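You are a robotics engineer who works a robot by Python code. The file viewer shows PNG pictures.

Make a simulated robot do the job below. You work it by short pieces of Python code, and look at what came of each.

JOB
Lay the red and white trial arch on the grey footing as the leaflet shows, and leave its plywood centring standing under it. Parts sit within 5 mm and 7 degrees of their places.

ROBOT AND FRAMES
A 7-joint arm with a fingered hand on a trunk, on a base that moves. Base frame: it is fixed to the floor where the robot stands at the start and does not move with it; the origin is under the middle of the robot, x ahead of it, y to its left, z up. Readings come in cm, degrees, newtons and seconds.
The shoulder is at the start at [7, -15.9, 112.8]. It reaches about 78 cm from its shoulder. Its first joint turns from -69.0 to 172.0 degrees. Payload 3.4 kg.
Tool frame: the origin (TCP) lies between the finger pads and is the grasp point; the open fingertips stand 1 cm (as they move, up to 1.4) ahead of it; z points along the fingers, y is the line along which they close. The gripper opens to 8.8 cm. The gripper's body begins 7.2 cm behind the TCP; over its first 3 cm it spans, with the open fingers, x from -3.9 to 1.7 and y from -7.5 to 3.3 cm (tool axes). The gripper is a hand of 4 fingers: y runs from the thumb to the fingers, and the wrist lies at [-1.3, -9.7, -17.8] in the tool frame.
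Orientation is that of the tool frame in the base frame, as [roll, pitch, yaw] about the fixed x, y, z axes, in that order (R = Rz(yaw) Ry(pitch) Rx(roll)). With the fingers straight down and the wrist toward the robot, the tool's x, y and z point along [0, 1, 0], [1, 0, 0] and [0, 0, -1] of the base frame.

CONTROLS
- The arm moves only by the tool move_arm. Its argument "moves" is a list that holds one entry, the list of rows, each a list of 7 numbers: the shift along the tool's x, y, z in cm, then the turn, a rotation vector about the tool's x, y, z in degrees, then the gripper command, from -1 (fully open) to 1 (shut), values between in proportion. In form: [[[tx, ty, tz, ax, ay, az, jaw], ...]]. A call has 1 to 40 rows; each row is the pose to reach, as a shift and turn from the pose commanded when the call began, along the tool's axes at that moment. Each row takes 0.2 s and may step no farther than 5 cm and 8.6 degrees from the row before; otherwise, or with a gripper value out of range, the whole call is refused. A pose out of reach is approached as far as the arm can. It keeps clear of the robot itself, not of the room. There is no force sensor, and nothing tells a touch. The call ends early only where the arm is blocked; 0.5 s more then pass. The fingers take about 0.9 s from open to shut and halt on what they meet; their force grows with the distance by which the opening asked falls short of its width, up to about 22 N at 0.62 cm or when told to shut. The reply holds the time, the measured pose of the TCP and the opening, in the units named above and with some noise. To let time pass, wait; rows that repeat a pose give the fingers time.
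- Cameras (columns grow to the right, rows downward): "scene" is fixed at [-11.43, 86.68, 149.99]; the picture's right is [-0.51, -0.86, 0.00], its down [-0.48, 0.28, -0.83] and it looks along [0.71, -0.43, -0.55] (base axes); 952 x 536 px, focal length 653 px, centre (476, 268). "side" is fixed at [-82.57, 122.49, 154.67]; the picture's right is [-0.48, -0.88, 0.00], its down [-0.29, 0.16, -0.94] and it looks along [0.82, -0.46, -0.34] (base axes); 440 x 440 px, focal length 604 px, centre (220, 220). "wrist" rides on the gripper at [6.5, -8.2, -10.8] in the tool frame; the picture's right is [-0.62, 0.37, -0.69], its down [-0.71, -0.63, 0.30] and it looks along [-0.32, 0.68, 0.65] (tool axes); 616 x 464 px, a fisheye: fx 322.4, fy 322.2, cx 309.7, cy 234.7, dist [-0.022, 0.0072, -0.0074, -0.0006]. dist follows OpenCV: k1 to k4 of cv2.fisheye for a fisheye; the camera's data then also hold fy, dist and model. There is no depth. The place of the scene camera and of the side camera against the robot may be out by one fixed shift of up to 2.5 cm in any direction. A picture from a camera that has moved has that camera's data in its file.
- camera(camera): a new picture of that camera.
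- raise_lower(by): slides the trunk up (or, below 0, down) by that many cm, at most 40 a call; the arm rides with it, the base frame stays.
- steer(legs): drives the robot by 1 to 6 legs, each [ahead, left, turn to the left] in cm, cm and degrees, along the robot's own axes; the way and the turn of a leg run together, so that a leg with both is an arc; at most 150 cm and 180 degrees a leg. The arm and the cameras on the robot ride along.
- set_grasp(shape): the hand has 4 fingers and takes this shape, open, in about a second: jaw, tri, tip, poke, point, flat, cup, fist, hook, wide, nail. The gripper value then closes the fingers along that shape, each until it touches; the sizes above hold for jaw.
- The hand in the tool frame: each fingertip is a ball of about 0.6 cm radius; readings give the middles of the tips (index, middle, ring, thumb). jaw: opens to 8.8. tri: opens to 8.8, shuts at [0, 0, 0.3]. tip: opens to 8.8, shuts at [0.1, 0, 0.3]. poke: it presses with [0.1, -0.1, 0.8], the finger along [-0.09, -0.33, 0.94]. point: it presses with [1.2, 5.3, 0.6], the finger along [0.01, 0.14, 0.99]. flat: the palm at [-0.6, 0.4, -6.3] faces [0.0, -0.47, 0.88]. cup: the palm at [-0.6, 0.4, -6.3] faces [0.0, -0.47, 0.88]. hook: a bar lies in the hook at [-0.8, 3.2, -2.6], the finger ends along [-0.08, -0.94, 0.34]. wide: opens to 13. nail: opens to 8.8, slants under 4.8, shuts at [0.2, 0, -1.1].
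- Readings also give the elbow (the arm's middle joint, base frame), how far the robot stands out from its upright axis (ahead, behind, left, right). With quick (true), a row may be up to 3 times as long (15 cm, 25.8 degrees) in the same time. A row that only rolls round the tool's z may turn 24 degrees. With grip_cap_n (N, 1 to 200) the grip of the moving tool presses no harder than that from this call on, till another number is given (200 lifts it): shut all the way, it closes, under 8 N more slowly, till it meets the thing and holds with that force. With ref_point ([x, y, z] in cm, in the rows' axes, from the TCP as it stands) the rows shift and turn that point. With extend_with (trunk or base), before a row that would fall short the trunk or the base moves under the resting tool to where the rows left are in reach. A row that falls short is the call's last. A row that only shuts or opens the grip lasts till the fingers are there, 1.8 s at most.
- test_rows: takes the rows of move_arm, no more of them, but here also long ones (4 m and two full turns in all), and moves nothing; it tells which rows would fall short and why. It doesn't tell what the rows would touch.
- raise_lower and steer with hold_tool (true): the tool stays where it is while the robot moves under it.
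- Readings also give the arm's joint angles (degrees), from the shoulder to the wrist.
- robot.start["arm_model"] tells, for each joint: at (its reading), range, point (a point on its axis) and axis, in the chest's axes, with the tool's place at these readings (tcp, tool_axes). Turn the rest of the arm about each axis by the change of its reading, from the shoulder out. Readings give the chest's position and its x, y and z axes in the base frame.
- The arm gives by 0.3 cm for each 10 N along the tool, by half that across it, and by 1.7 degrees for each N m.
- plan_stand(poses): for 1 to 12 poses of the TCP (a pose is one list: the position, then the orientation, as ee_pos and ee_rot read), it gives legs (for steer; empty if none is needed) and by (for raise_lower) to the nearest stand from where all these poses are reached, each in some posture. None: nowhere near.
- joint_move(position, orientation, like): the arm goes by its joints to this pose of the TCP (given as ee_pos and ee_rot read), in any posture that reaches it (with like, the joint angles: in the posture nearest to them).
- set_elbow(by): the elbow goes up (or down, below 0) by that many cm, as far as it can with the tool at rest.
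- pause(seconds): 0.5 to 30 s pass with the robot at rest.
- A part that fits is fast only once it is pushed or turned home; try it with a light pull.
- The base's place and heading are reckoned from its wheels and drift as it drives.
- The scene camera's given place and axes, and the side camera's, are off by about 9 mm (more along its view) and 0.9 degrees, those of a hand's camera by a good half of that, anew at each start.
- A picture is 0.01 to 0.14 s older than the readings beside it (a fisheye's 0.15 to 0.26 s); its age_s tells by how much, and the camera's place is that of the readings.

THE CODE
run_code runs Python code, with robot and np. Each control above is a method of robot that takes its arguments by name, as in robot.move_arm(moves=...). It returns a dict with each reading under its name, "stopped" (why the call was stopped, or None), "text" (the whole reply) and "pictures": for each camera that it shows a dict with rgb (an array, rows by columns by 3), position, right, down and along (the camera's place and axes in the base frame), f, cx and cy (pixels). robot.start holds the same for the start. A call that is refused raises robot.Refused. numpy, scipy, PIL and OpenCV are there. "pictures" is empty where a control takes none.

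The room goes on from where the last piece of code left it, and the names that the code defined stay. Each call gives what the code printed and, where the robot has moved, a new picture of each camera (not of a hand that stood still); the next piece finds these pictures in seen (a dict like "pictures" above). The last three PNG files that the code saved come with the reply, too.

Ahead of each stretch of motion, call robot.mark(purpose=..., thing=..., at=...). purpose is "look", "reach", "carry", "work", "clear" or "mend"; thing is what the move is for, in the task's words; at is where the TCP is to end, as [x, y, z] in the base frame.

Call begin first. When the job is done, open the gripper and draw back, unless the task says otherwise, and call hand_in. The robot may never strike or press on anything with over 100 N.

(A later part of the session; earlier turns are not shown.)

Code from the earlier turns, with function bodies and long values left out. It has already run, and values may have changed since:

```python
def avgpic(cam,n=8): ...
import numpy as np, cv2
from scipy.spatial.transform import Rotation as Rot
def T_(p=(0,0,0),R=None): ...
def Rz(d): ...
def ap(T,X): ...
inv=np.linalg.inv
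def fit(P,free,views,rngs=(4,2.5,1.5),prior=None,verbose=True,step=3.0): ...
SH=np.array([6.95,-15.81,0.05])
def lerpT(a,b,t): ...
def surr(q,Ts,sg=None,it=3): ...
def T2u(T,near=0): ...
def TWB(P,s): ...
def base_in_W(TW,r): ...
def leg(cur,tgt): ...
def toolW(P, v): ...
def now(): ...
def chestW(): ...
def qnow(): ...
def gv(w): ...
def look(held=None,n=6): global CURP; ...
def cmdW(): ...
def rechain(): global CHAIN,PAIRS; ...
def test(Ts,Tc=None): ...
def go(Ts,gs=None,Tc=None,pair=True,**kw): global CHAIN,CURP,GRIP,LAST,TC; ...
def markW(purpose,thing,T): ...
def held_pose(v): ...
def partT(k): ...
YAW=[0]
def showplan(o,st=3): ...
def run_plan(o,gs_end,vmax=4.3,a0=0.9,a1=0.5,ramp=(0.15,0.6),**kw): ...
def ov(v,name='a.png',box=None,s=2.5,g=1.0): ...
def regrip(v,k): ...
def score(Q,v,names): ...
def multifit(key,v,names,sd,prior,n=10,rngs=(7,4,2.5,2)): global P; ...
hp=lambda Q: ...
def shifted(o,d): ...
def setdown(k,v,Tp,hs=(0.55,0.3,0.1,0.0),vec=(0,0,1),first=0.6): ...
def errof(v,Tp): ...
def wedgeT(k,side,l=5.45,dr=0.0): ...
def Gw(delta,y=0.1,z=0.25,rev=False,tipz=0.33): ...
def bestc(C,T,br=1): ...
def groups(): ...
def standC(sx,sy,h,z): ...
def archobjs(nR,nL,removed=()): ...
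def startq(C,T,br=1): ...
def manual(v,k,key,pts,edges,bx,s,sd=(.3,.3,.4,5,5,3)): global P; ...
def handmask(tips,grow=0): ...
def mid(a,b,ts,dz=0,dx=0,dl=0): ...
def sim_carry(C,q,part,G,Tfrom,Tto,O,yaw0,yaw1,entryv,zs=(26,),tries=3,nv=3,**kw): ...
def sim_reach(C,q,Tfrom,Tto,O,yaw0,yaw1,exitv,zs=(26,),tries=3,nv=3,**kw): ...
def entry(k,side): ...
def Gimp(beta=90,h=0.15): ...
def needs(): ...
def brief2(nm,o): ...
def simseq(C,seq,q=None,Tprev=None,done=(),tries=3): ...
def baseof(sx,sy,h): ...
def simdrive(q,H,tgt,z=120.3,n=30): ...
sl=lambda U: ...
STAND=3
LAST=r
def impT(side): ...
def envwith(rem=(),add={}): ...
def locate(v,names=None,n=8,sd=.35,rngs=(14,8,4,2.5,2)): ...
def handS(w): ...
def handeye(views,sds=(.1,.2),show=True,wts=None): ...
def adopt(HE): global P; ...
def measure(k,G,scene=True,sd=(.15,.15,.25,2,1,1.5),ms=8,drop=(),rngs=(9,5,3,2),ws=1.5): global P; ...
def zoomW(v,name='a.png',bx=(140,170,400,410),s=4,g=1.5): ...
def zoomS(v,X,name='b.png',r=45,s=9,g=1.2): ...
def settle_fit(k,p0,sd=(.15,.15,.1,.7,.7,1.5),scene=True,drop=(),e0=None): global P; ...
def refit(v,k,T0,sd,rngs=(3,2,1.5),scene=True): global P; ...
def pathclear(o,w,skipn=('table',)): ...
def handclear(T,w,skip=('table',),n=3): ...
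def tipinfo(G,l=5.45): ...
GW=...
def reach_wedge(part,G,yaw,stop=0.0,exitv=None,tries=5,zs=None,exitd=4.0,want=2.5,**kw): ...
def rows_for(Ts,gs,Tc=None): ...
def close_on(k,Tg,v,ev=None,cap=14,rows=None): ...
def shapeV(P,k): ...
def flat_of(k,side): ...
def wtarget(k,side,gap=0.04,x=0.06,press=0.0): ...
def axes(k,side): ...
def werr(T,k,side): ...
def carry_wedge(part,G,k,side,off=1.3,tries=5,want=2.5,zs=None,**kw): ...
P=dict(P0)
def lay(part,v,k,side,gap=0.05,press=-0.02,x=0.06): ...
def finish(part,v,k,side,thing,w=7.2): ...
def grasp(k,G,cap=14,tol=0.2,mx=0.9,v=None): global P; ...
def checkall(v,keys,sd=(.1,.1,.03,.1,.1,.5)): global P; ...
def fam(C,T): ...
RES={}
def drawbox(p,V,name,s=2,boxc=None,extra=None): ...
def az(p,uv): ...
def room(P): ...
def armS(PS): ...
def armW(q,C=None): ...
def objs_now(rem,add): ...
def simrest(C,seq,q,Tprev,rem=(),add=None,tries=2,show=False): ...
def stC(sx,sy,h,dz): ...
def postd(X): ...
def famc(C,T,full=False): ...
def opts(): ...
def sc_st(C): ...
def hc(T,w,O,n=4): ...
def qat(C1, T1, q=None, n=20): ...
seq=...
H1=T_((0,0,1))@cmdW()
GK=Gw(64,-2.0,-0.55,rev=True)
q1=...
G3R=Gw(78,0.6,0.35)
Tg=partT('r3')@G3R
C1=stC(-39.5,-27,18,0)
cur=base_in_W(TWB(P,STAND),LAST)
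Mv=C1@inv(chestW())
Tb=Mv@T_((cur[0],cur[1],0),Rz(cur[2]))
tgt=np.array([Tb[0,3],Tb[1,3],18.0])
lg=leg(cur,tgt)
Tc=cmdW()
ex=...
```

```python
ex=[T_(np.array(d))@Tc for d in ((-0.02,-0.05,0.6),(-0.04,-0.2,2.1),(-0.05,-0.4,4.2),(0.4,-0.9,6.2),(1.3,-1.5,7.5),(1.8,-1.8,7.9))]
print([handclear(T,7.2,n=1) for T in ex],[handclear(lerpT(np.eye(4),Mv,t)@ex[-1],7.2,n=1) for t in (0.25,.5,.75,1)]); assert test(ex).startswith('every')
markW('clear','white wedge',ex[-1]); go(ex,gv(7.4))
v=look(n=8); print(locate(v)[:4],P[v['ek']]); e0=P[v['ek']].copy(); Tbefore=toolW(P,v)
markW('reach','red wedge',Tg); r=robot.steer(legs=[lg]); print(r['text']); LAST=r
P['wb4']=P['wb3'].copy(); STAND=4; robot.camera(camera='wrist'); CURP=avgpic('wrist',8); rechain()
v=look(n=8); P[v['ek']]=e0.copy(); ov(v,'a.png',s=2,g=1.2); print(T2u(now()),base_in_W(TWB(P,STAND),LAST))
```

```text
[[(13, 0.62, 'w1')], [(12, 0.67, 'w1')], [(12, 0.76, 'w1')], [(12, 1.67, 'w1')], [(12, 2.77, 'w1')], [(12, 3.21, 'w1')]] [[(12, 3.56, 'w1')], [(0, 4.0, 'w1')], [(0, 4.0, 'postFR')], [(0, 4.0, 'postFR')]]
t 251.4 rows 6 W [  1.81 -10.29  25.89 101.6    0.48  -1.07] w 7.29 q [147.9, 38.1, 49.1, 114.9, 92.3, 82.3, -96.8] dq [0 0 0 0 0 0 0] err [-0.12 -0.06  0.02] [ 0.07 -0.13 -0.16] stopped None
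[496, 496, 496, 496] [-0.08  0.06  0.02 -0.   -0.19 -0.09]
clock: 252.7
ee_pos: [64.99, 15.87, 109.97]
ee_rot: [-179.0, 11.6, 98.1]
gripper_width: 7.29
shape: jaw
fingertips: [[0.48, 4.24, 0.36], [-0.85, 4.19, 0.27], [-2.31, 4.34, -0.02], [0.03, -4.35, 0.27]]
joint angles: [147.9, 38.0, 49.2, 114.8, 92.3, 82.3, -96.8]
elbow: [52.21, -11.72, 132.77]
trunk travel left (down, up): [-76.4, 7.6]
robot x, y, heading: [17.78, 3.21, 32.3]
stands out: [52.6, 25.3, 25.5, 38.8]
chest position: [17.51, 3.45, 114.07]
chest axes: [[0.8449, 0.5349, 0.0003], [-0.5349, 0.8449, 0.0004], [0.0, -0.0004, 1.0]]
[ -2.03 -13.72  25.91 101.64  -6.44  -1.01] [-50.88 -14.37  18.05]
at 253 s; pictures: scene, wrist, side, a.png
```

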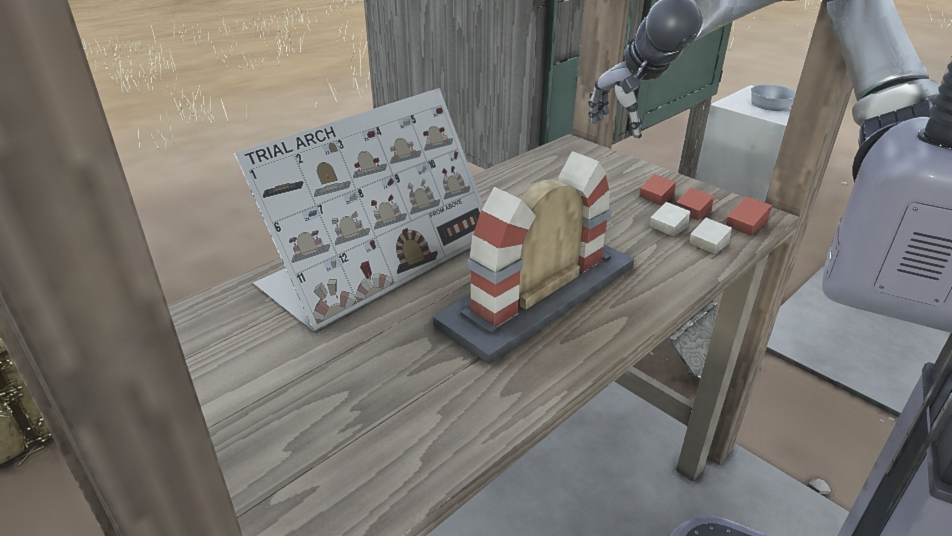

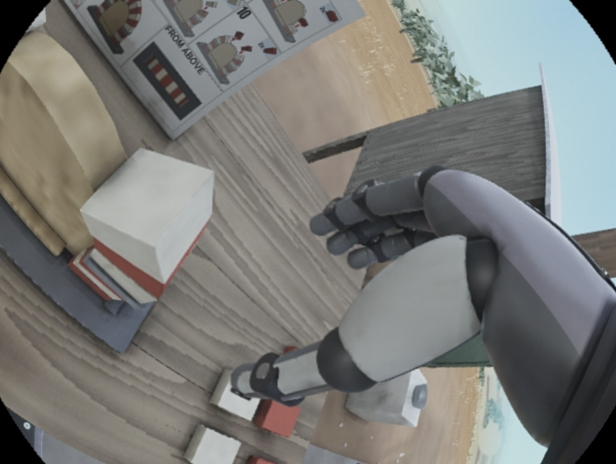

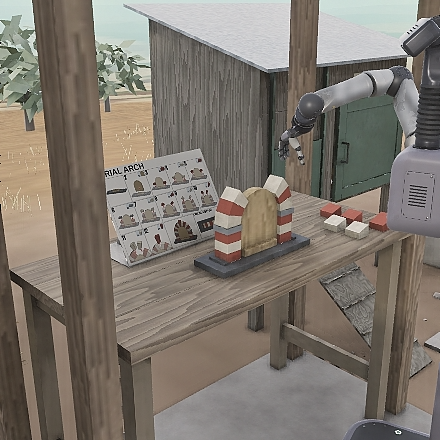

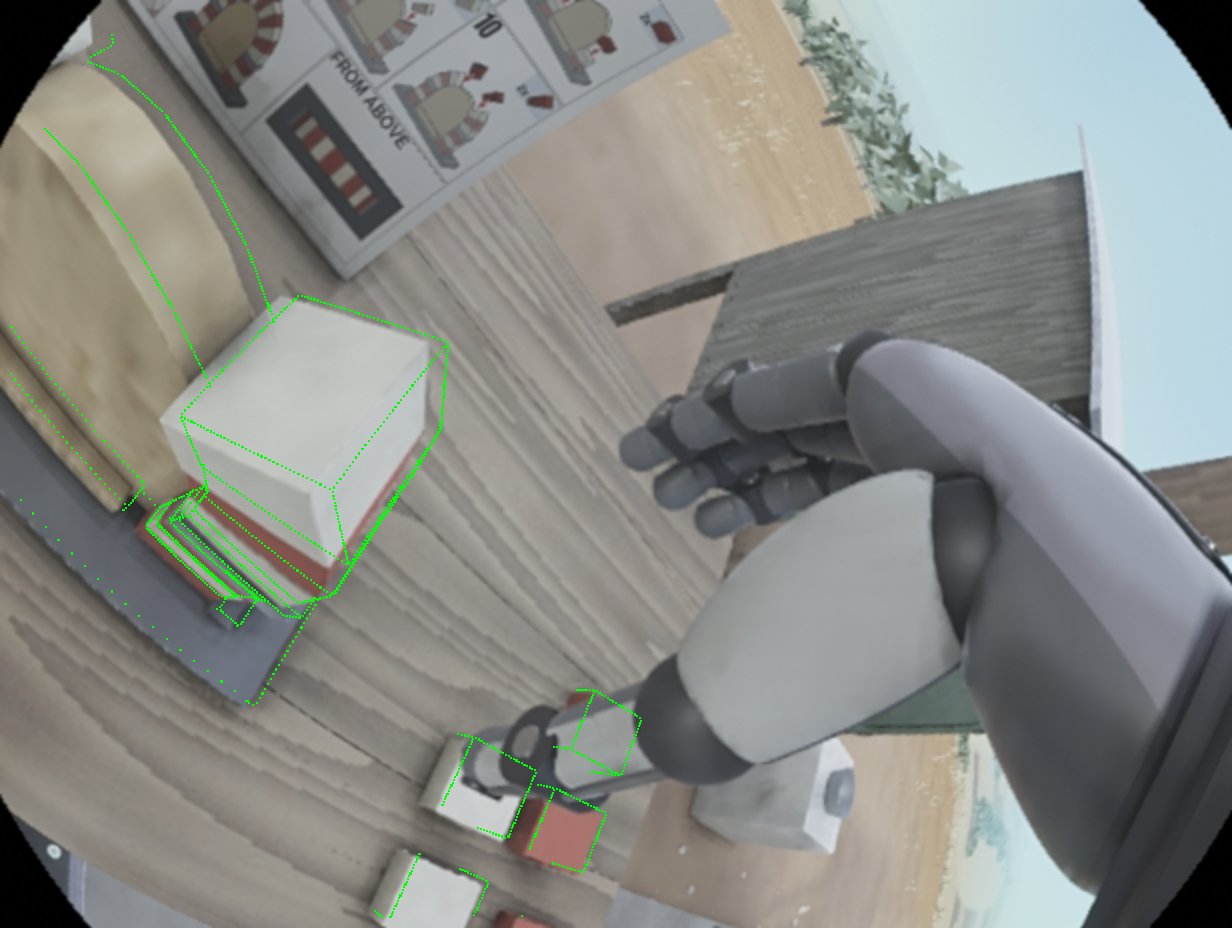

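```python
P['ez']=P[v['ek']].copy()
nm=[k for k in v['names'] if not k.startswith('sq')]
sc=multifit(v['ek'],v,nm,[.6,.6,.3,.4,.4,.4],lambda Q:(Q[v['ek']]-e0)*0.5/np.array([1,1,1,1,1,1.]),n=14,rngs=(16,10,5,3,2)); print(sc,P[v['ek']])
Ttrue=toolW(P,v); P[v['ek']]=e0.copy(); Tn=toolW(P,v); D=Ttrue@inv(Tn); print(np.round(Ttrue[:3,3]-Tn[:3,3],2),np.round(Rot.from_matrix(D[:3,:3]).as_rotvec(degrees=True),2))
yaw=Rot.from_matrix(D[:3,:3]).as_rotvec(degrees=True)[2]; D2=T_((Ttrue[0,3],Ttrue[1,3],0))@T_(R=Rz(yaw))@T_((-Tn[0,3],-Tn[1,3],0))@TWB(P,3)
P['wb4']=np.r_[D2[:3,3],np.degrees(np.arctan2(D2[1,0],D2[0,0]))]; w0=P['wb4'].copy()
P=fit(P,['wb4'],[{k:x for k,x in v.items() if k!='ek'}|dict(names=nm)],rngs=(4,2.5,2),prior=lambda Q:(Q['wb4']-w0)*0.5/np.array([2,2,.001,1]),verbose=False); print(P['wb3'],P['wb4'])
print(locate(v,n=2,sd=.1)[:2],P[v['ek']],e0); ov(v,'a.png',s=2,g=1.2)
print(base_in_W(TWB(P,STAND),LAST),ap(chestW(),SH[None]),T2u(cmdW()))
YAW[0]=T2u(cmdW())[4]
o,Tg,ev=reach_wedge('r3',G3R,0,stop=0,exitv=(0.35,-1,-0.1),exitd=2.5,tries=4,want=2.8,zs=(0,12))
if o is not None: showplan(o,2); print(np.round(o['da'],1))
```

```text
[541, 540, 540, 540, 540, 540, 540, 540, 540, 540, 242, 233, 215, 164] [ 0.34 -0.03  0.53 -0.02 -0.29 -0.09]
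[ 0.5  -0.41  0.03] [ 0.06  0.08 -0.  ]
[-68.91 -13.1  -84.02 -14.25] [-68.41 -13.41 -84.02 -14.33]
[541, 541] [-0.02  0.07  0.02  0.04 -0.3  -0.13] [-0.08  0.06  0.02 -0.   -0.19 -0.09]
[-50.39 -14.7   17.97] [[-39.1  -27.29  30.09]] [ -1.53 -14.12  25.93 101.62  -6.48  -1.  ]
r3        cost-L   27 L  48 col 0.0 arm 4.8 body 16.3 margin 14 maxdq 6 [ 140  102   26   95   66   41 -154] yaw 0
r3        cost-L   27 L  48 col 0.0 arm 4.8 body 16.3 margin 14 maxdq 6 [ 141  102   25   95   66   41 -154] yaw 0
r3        cost-L   28 L  48 col 0.0 arm 4.8 body 16.3 margin 14 maxdq 7 [ 141  102   25   95   66   41 -154] yaw 0
r3        cost-L   28 L  48 col 0.0 arm 4.9 body 16.3 margin 14 maxdq 7 [ 141  103   25   95   66   42 -154] yaw 0
cost 75 L 48 {'col': 0.0, 'arm': 0.0, 'body': 0.0, 'err': 0.0, 'lim': 4.8, 'end': 5.8, 'jv': 5.3, 'bend': 5.6, 'lean': 0.0} margin 15 arm 4.8 body 16.3 qend [ 140  102   26   95   66   41 -154]
[ -1.5 -14.1  25.9 101.6  -6.5  -1. ] 4.0 [147  38  49 114  92  82 -96]
[  0.9 -18.4  24.7 100.2  -5.9  -2.4] 4.0 [ 148   46   45  114   88   79 -103]
[  3.9 -21.9  22.9  97.5  -4.8  -5. ] 4.0 [ 146   53   42  110   86   75 -112]
[  6.4 -25.5  20.6  94.6  -3.8  -6.6] 4.0 [ 144   59   39  105   84   70 -120]
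[  8.5 -29.1  17.7  91.5  -2.9  -7.1] 4.0 [ 141   65   37  101   83   64 -127]
[  9.5 -33.   14.6  88.8  -2.1  -6.5] 4.0 [ 140   71   35   98   82   59 -133]
[  9.2 -37.2  11.5  87.3  -1.3  -4.9] 4.0 [ 141   81   33   98   78   55 -140]
[  7.7 -41.3   8.7  86.7  -0.6  -2.5] 4.0 [ 143   94   33   99   71   55 -148]
[  6.1 -45.    5.4  86.2  -0.   -0.3] 2.7 [ 142  104   35   98   68   53 -157]
[  6.  -45.3   0.2  86.2   0.1   0. ] 0.7 [ 140  102   26   95   66   41 -154]
[  6.  -45.3   0.2  86.2   0.1   0. ] 0.7 [ 140  102   26   95   66   41 -154]
[6.  6.  6.  6.  6.  6.  6.  6.  6.  6.  6.  5.4 5.1 5.3 5.1 4.9 5.  5.  4.8]
at 253 s; pictures: scene, wrist, side, a.png
```

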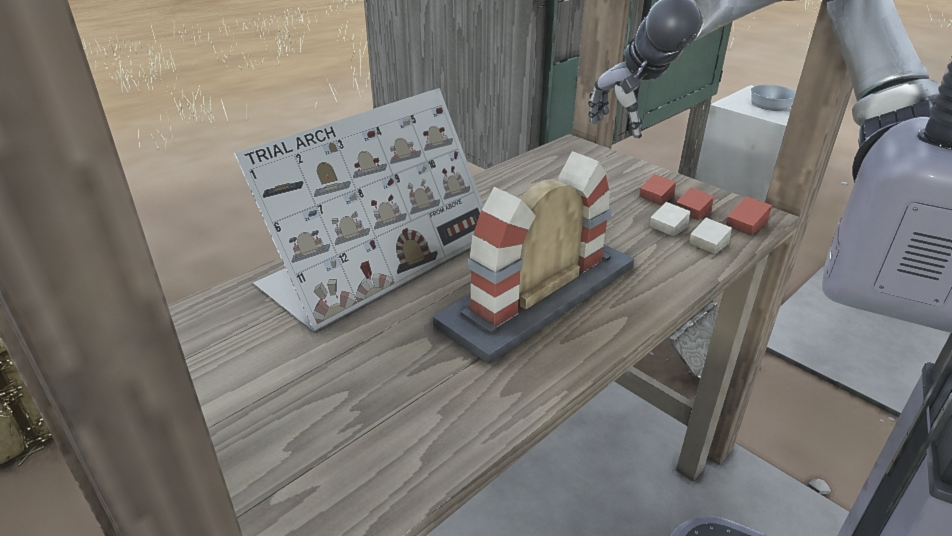

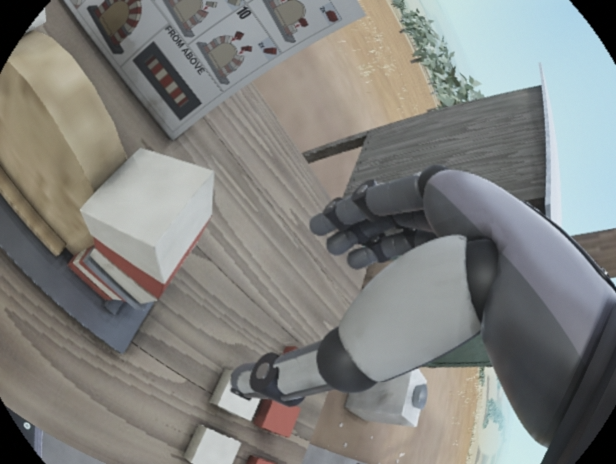

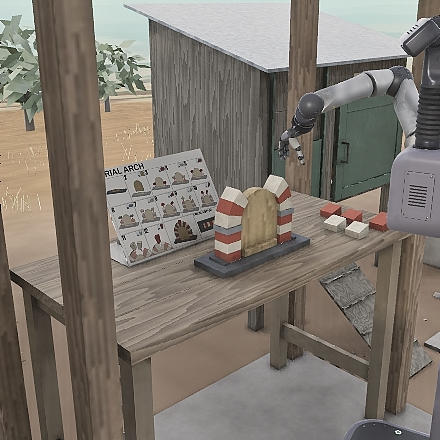

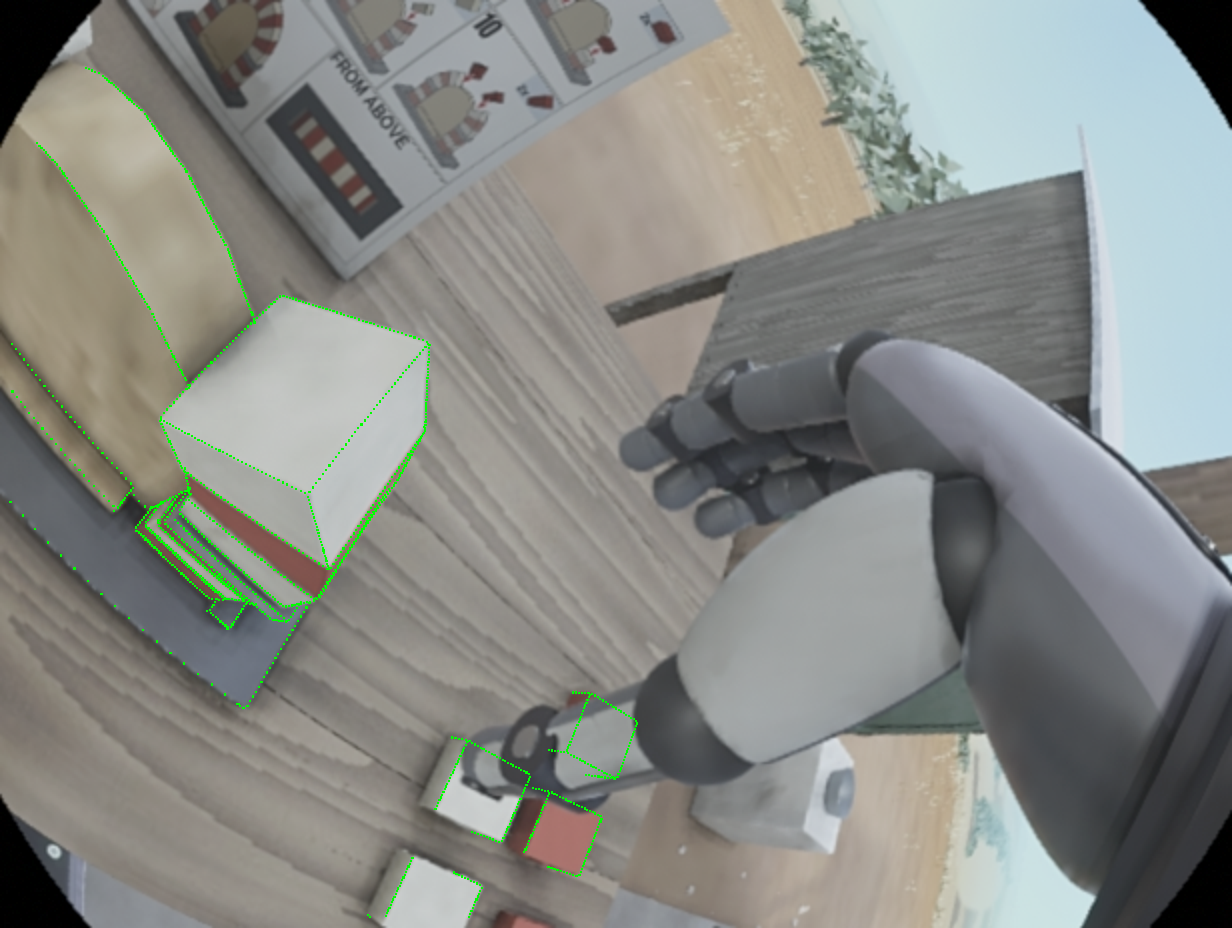

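```python
markW('reach','red wedge',Tg); run_plan(o,gv(7.4),vmax=4.5)
G=grasp('r3',G3R,tol=0.3)
o,Tp=carry_wedge('r3',G,3,'R',want=2.8,tries=4,zs=(16,24))
if o is not None: showplan(o,2); print(np.round(o['da'],1))
```

```text
t 257.2 rows 18 W [  5.84 -45.52   0.22  86.07  -0.23   0.  ] w 7.3 q [143.2, 104.3, 25.4, 96.3, 65.5, 43.5, -154.7] dq [ 3  2 -1  0 -1  2  0] err [-0.25 -0.12 -0.06] [-0.02  0.11  0.3 ] stopped None
e [-0.51 -0.02 -0.23  0.58  0.03  0.17] [189, 189, 179, 88]
trim [ 0.35 -0.25  0.09]
t 259.2 rows 2 W [  6.34 -45.65   0.2   86.25  -0.19   0.03] w 4.93 q [143.9, 103.0, 24.1, 94.9, 66.9, 42.5, -155.2] dq [ 2 -1 -2 -1  0  0  0] err [-0.38  0.38 -0.05] [ 0.41 -0.48  0.24] stopped None
held: slip [ 0.11  0.01  0.13 -0.04  0.72  1.19] [73, 73, 73, 73, 73, 73, 73, 73] tips [[0.43, 3.13, 0.26], [-0.91, 3.1, 0.39], [-2.27, 3.09, -0.07], [0.07, -3.22, 0.31]] w 4.93
tips y/below/above [ 1.15 -0.27 -1.67  0.55] [2.04 1.96 2.09 2.05] [0.84 1.34 1.61 1.01]
r3        cost-L   32 L  65 col 0.0 arm 4.6 body 12.0 margin 14 maxdq 6 [ 129    0   47   87   92   93 -109] yaw 0
r3        cost-L   32 L  65 col 0.0 arm 4.6 body 12.0 margin 14 maxdq 6 [ 129    0   47   87   92   93 -109] yaw 0
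r3        cost-L   32 L  65 col 0.0 arm 4.6 body 12.0 margin 14 maxdq 6 [ 129    1   47   87   92   93 -109] yaw 0
r3        cost-L   33 L  65 col 0.0 arm 4.6 body 12.0 margin 14 maxdq 7 [ 129    0   47   87   92   93 -109] yaw 0
cost 97 L 65 {'col': 0.0, 'arm': 0.0, 'body': 0.0, 'err': 0.0, 'lim': 4.4, 'end': 4.6, 'jv': 6.7, 'bend': 11.4, 'lean': 0.0} margin 15 arm 4.6 body 12.0 qend [ 129    0   47   87   92   93 -109]
[  6.2 -45.6   0.3  86.2  -0.1  -0. ] -0.1 [ 142  103   25   95   66   42 -155]
[  6.4 -44.5   5.1  87.3  -0.1  -0.5] 3.9 [ 141  102   34   99   66   52 -154]
[  7.1 -40.7   8.3  90.7  -0.1  -1.9] 4.0 [ 142   94   33  103   65   57 -144]
[  7.7 -36.7  11.3  94.2  -0.1  -3.3] 4.0 [ 142   82   33  105   68   60 -135]
[  8.  -32.7  14.1  98.   -0.1  -4.5] 4.0 [ 140   71   35  105   71   64 -129]
[  7.9 -28.6  16.9 102.    0.   -5.1] 4.0 [ 139   61   37  105   75   68 -124]
[  7.2 -24.6  19.5 106.2   0.3  -5.2] 4.0 [ 139   52   41  104   79   73 -121]
[  6.2 -20.5  21.9 110.6   0.5  -4.9] 4.0 [ 138   43   44  103   83   77 -119]
[  4.9 -16.6  24.2 115.1   0.8  -4.3] 4.0 [ 138   34   47  100   87   82 -117]
[  3.6 -12.5  26.1 119.9   1.1  -3.6] 3.5 [ 137   24   50   95   90   87 -117]
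[  2.2  -8.5  27.1 125.5   1.1  -2.8] 2.7 [ 136   14   52   90   92   92 -117]
[  0.8  -5.2  25.5 131.7   0.7  -1.6] 3.5 [ 133    4   51   85   93   95 -116]
[  0.2  -4.8  21.3 134.9   0.4  -1. ] 0.8 [ 130    0   48   86   93   94 -111]
[  0.2  -4.8  21.3 134.9   0.4  -1. ] 0.8 [ 130    0   48   86   93   94 -111]
[4.6 4.7 4.8 5.  5.5 5.2 4.9 5.1 6.  6.  6.  6.  6.  6.  6.  6.  6.  6.  6.  6.  6.  6.  6.  6.  6.  6. ]
at 259 s; pictures: scene, wrist, side, b.png, a.png
```

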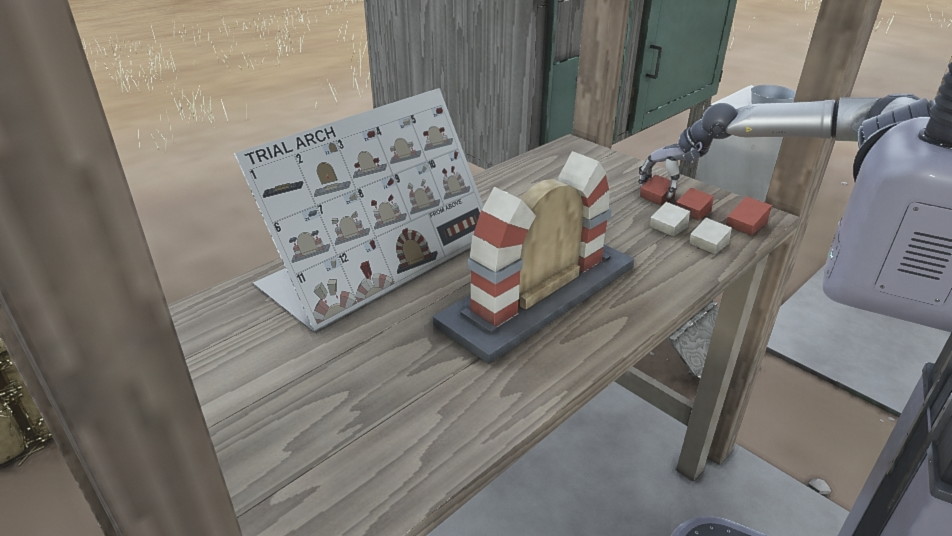

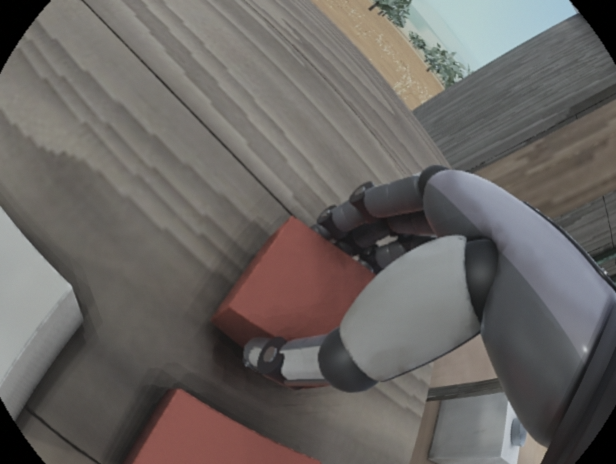

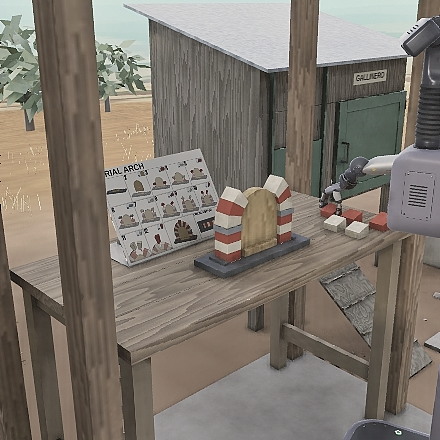

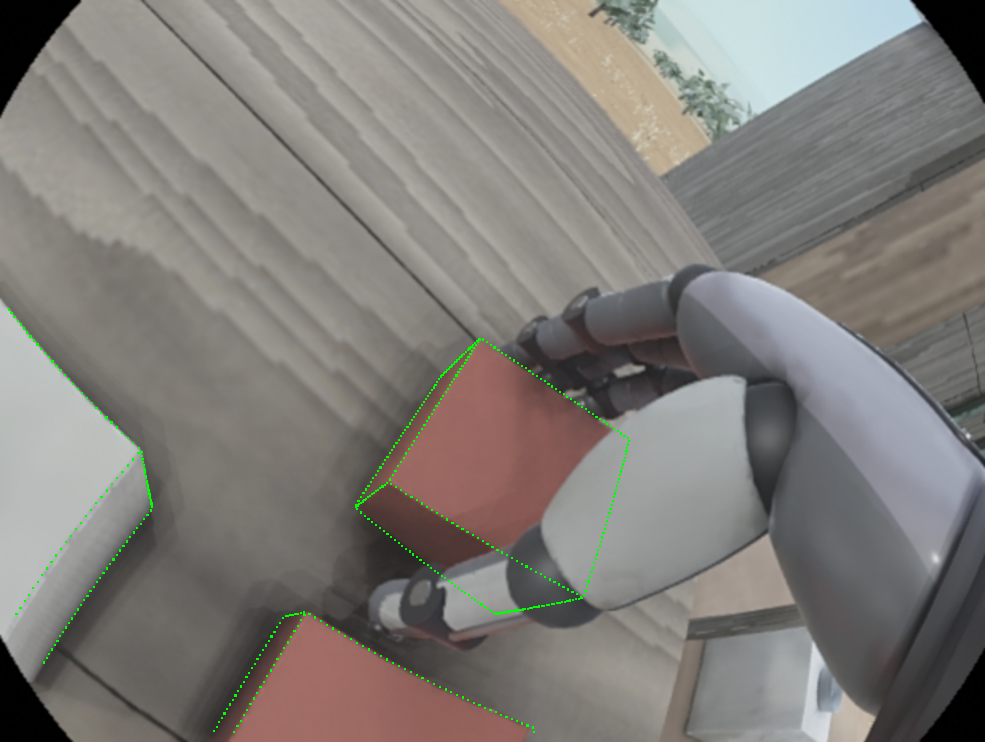

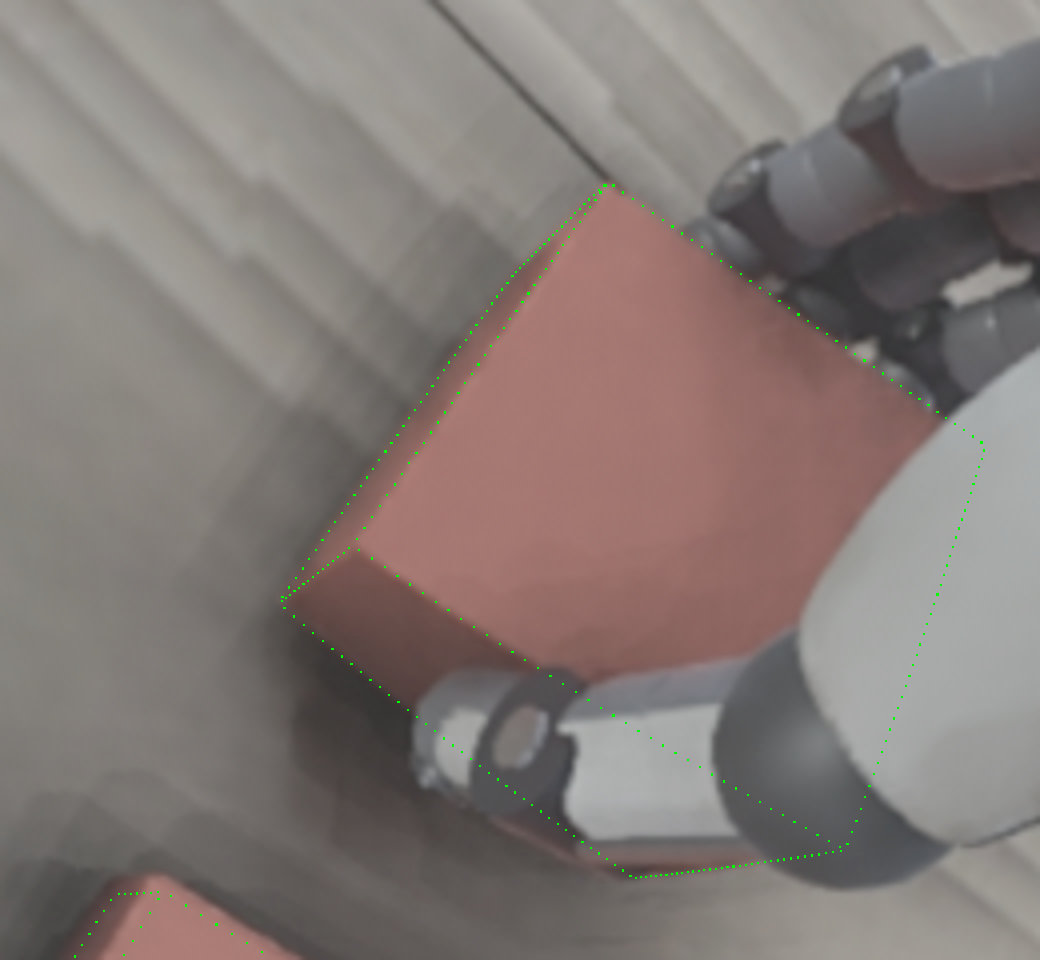

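```python
markW('carry','red wedge',Tp@G); run_plan(o,None,vmax=4.5,a0=0.7)
v=measure('r3',G,sd=(.15,.2,.25,3,1,1.5)); print(werr(held_pose(v),3,'R')); zoomW(v); zoomS(v,Tp[:3,3])
```

```text
t 263.9 rows 21 W [  0.48  -4.57  21.3  134.59   0.8   -0.97] w 4.89 q [129.9, 0.9, 48.6, 86.7, 92.8, 94.3, -111.1] dq [ 0  0  0  0 -1  0  0] err [ 0.17  0.32 -0.11] [-0.37  0.3  -0.26] stopped None
wrist [ -0.13  -5.66  20.84 -42.08  -0.88  -1.83] e [-0.13  0.13 -0.51 -0.16 -0.02  0.05] slip [  0.01  -0.09   0.62 -14.89  -0.38   2.08] [95, 95, 95, 95, 95, 53, 32, 9] [576, 576, 297, 293, 231]
fit [(1172, 0.38), (175, 0.12), (29, 0.32)]
both  [ -0.14  -5.63  20.84 -42.09  -0.87  -1.88] sd [0.01 0.01 0.02 0.15 0.22 0.11]
off bed 0.87, off centring 0.33, x -0.14, rot [15.2 -1.6 -1.2], from nominal [-0.14  0.39  0.67]
at 264 s; pictures: scene, wrist, side, a.png, b.png
```

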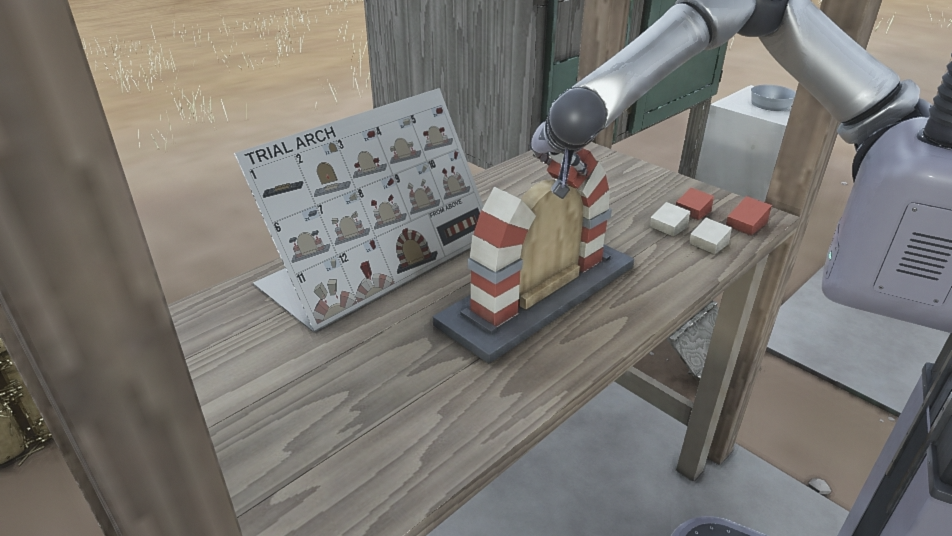

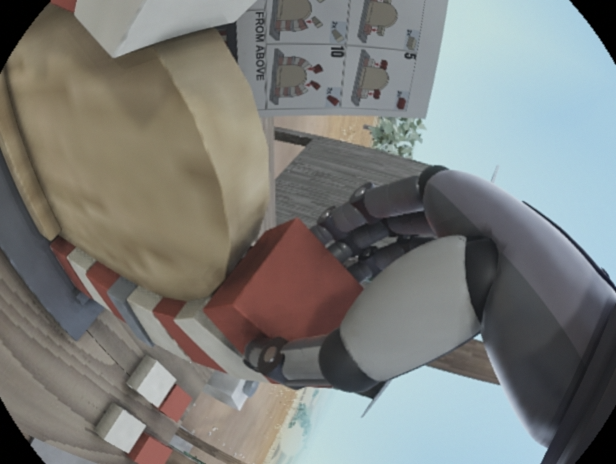

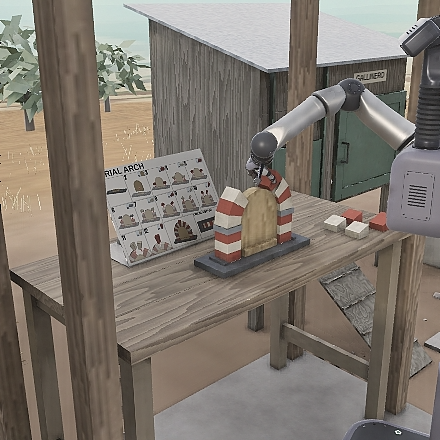

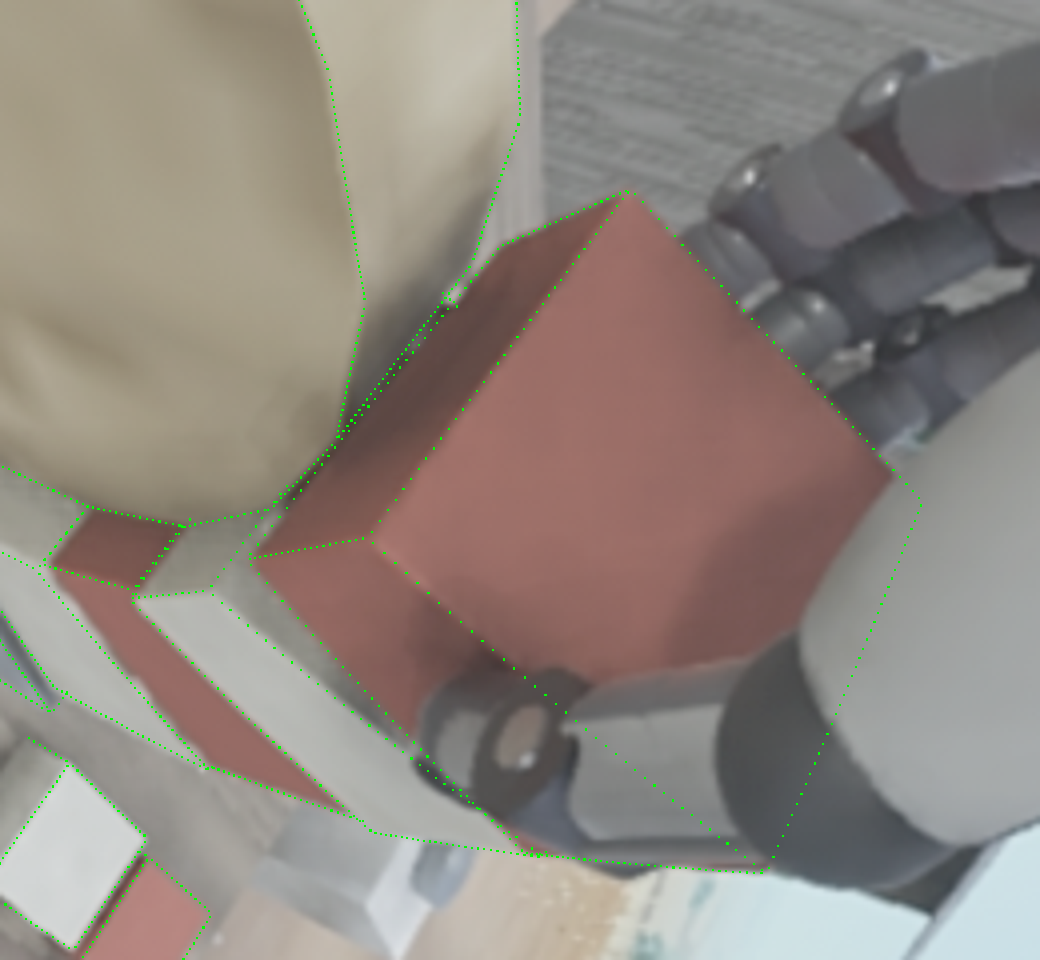

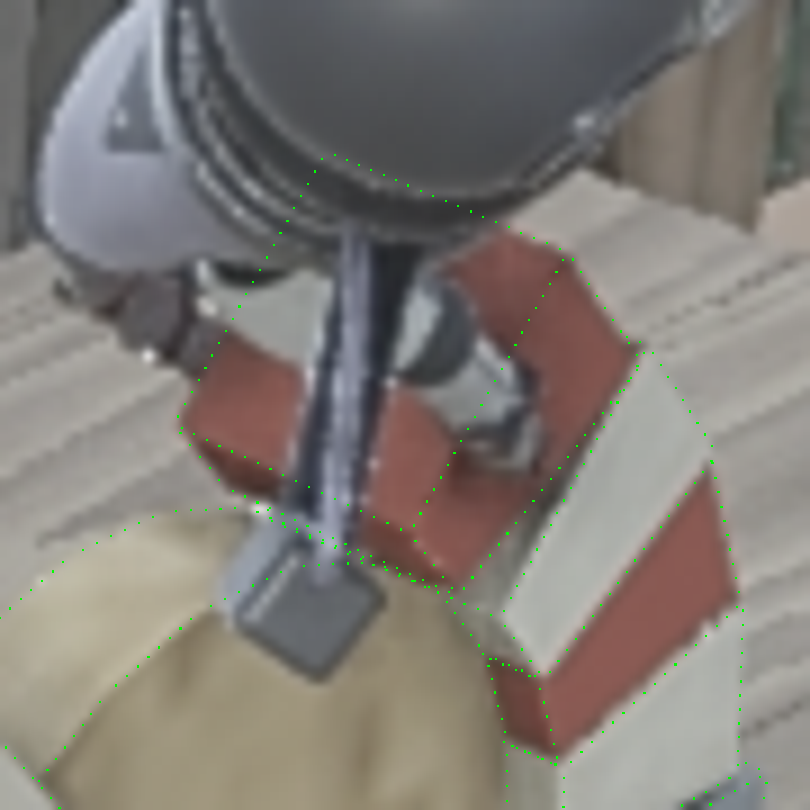

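```python
G2=regrip(v,'r3'); print('tips y/below/above',*tipinfo(G2)); print(LAST['fingertips'],LAST['gripper_width'])
checkall(v,['w1','r1','cen'],sd=(.2,.2,.1,.3,.3,1))
Th=held_pose(v); Tn=toolW(P,v); Tp=wtarget(3,'R',0.04,0.0,0.0); nb,ab=axes(3,'R'); V=shapeV(P,'r3')
B=ap(Tp,V); print('corners off bed',np.round((ap(Th,V)-B[np.argmin(B@nb)])@nb,2)); print('off flat',np.round((ap(Th,V)-flat_of(3,'R'))@(-Tp[:3,1]),2)); print(np.round(V,2))
Tg=Tp@G2; print(T2u(Tn),T2u(Tg)); Ts=[lerpT(Tn,Tg,t) for t in (.25,.5,.75,1)]; print(test(Ts,Tn)); print(np.int32(surr(qnow(),[inv(chestW())@T for T in Ts])[0])); print(handclear(Tg,5.5,skip=('table','r3'),n=5))
```

```text
tips y/below/above [ 1.29 -0.15 -1.52  0.46] [2.33 2.63 3.11 2.52] [0.51 0.63 0.54 0.56]
[[0.43, 3.13, 0.26], [-0.91, 3.1, 0.39], [-2.34, 3.03, 0.02], [0.02, -3.15, 0.3]] 4.89
{'w1': array([ 0.02, -0.03, -0.  ]), 'r1': array([0.01, 0.04, 0.1 ]), 'cen': array([-0.1 ,  0.1 ,  0.05])}
corners off bed [0.15 1.59 3.99 4.11 0.14 1.58 3.98 4.1 ]
off flat [5.08 0.02 0.65 6.12 5.27 0.21 0.84 6.31]
[[-2.75 -2.73 -2.  ]
 [-2.75  2.73 -1.21]
 [-2.75  2.73  1.21]
 [-2.75 -2.73  2.  ]
 [ 2.75 -2.73 -2.  ]
 [ 2.75  2.73 -1.21]
 [ 2.75  2.73  1.21]
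 [ 2.75 -2.73  2.  ]]
[ -0.04  -4.32  21.35 134.63   0.63  -0.94] [  0.09  -4.77  20.29 149.79   1.34  -2.84]
every row is in reach
[[ 129   -1   47   85   93   95 -112]
 [ 128   -3   45   83   93   97 -115]
 [ 127   -6   44   82   93   98 -117]
 [ 126   -8   43   80   93   99 -119]]
[(1, 1.12, 'cen'), (2, 1.12, 'cen'), (0, 1.27, 'cen'), (12, 1.55, 'w1'), (13, 1.55, 'cen')]
at 264 s; pictures: scene, wrist, side
```

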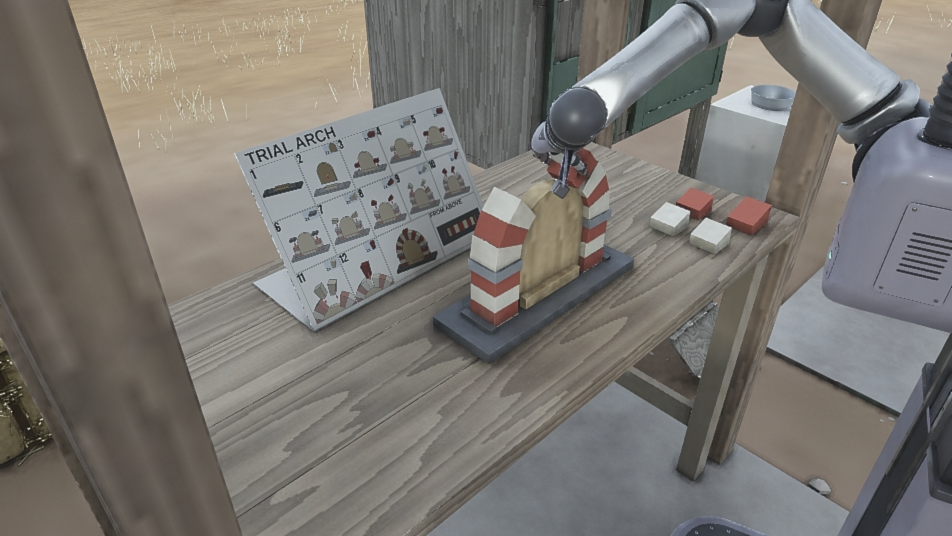

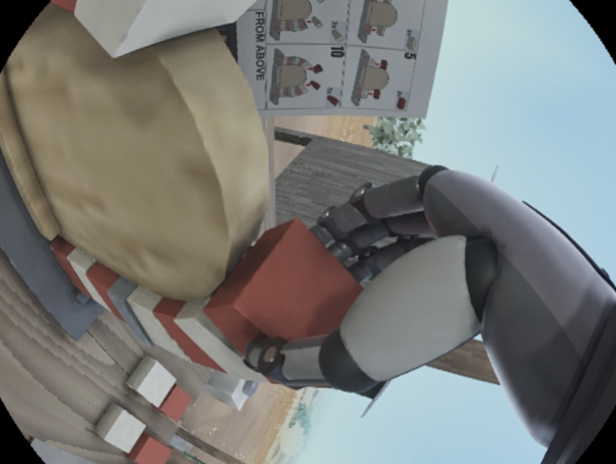

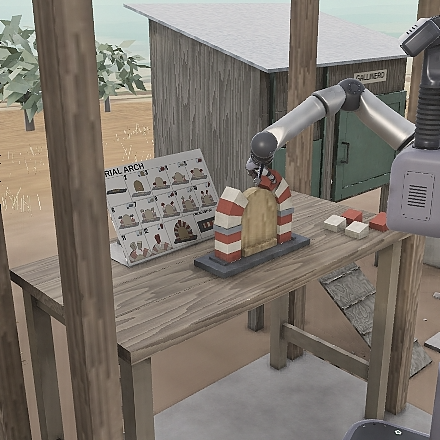

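```python
def seatpath(Th,Tp,k,side,V,steps):
    nb,ab=axes(k,side); rad=-Tp[:3,1]; B=ap(Tp,V); b0=(B@nb).min(); f0=(B@rad).min(); out=[]
    for t,cb,cf in steps:
        T=lerpT(Th,Tp,t); X=ap(T,V); d=np.linalg.solve(np.array([nb,rad,[1,0,0]]),[b0+cb-(X@nb).min(),f0+cf-(X@rad).min(),0]); out.append(T_(d)@T)
    return out
Tp=wtarget(3,'R',0.03,0.0,0.0)
Ps=seatpath(Th,Tp,3,'R',V,[(.08,.2,.2),(.3,.25,.28),(.58,.25,.28),(.83,.18,.22),(.97,.07,.12),(1,0.01,.03),(1,0,0)])
G=G2; Ts=[p@G for p in Ps]; print([np.round(T2u(T),1) for T in Ts]); assert test(Ts,Tn).startswith('every')
markW('carry','red wedge',Ts[-1]); go(Ts,Tc=Tn,pair=False)
v=measure('r3',G,sd=(.15,.15,.2,3,1,1.2),ms=6,rngs=(7,4,2.5,2)); print(werr(held_pose(v),3,'R')); print('tips',*tipinfo(regrip(v,'r3'))); zoomW(v); zoomS(v,Tp[:3,3])
```

```text
[array([ -0. ,  -4.4,  21.5, 135.8,   0.7,  -1.1]), array([  0. ,  -4.5,  21.4, 139.2,   0.9,  -1.5]), array([  0. ,  -4.6,  21.1, 143.4,   1.1,  -2. ]), array([  0.1,  -4.7,  20.7, 147.2,   1.3,  -2.5]), array([  0.1,  -4.8,  20.4, 149.3,   1.3,  -2.8]), array([  0.1,  -4.8,  20.3, 149.8,   1.3,  -2.8]), array([  0.1,  -4.8,  20.3, 149.8,   1.3,  -2.8])]
t 266.1 rows 7 W [  0.43  -5.26  20.24 150.21   1.27  -2.97] w 4.89 q [125.3, -7.0, 43.9, 80.4, 91.5, 100.6, -120.1] dq [-1  1  1  0 -2  1  0] err [-0.24  0.33  0.45] [ 0.13 -0.43 -0.07] stopped None
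wrist [ -0.06  -6.3   20.19 -57.89  -0.22  -0.03] e [-0.02 -0.03 -0.57 -0.14  0.02  0.04] slip [-0.01  0.06  0.    0.15  0.33  0.07] [65, 64, 64, 64, 64, 64] [589, 589, 589, 588, 181]
fit [(1192, 0.31), (93, 0.11), (17, 0.32)]
both  [ -0.05  -6.3   20.17 -57.72   0.     0.16] sd [0.02 0.03 0.03 0.58 0.32 0.51]
off bed -0.08, off centring 0.13, x -0.05, rot [-0.4  0.1  0.1], from nominal [-0.05 -0.28  0.  ]
tips [ 1.33 -0.11 -1.48  0.51] [2.33 2.62 3.11 2.54] [0.5  0.63 0.53 0.53]
at 266 s; pictures: scene, wrist, side, a.png, b.png
```

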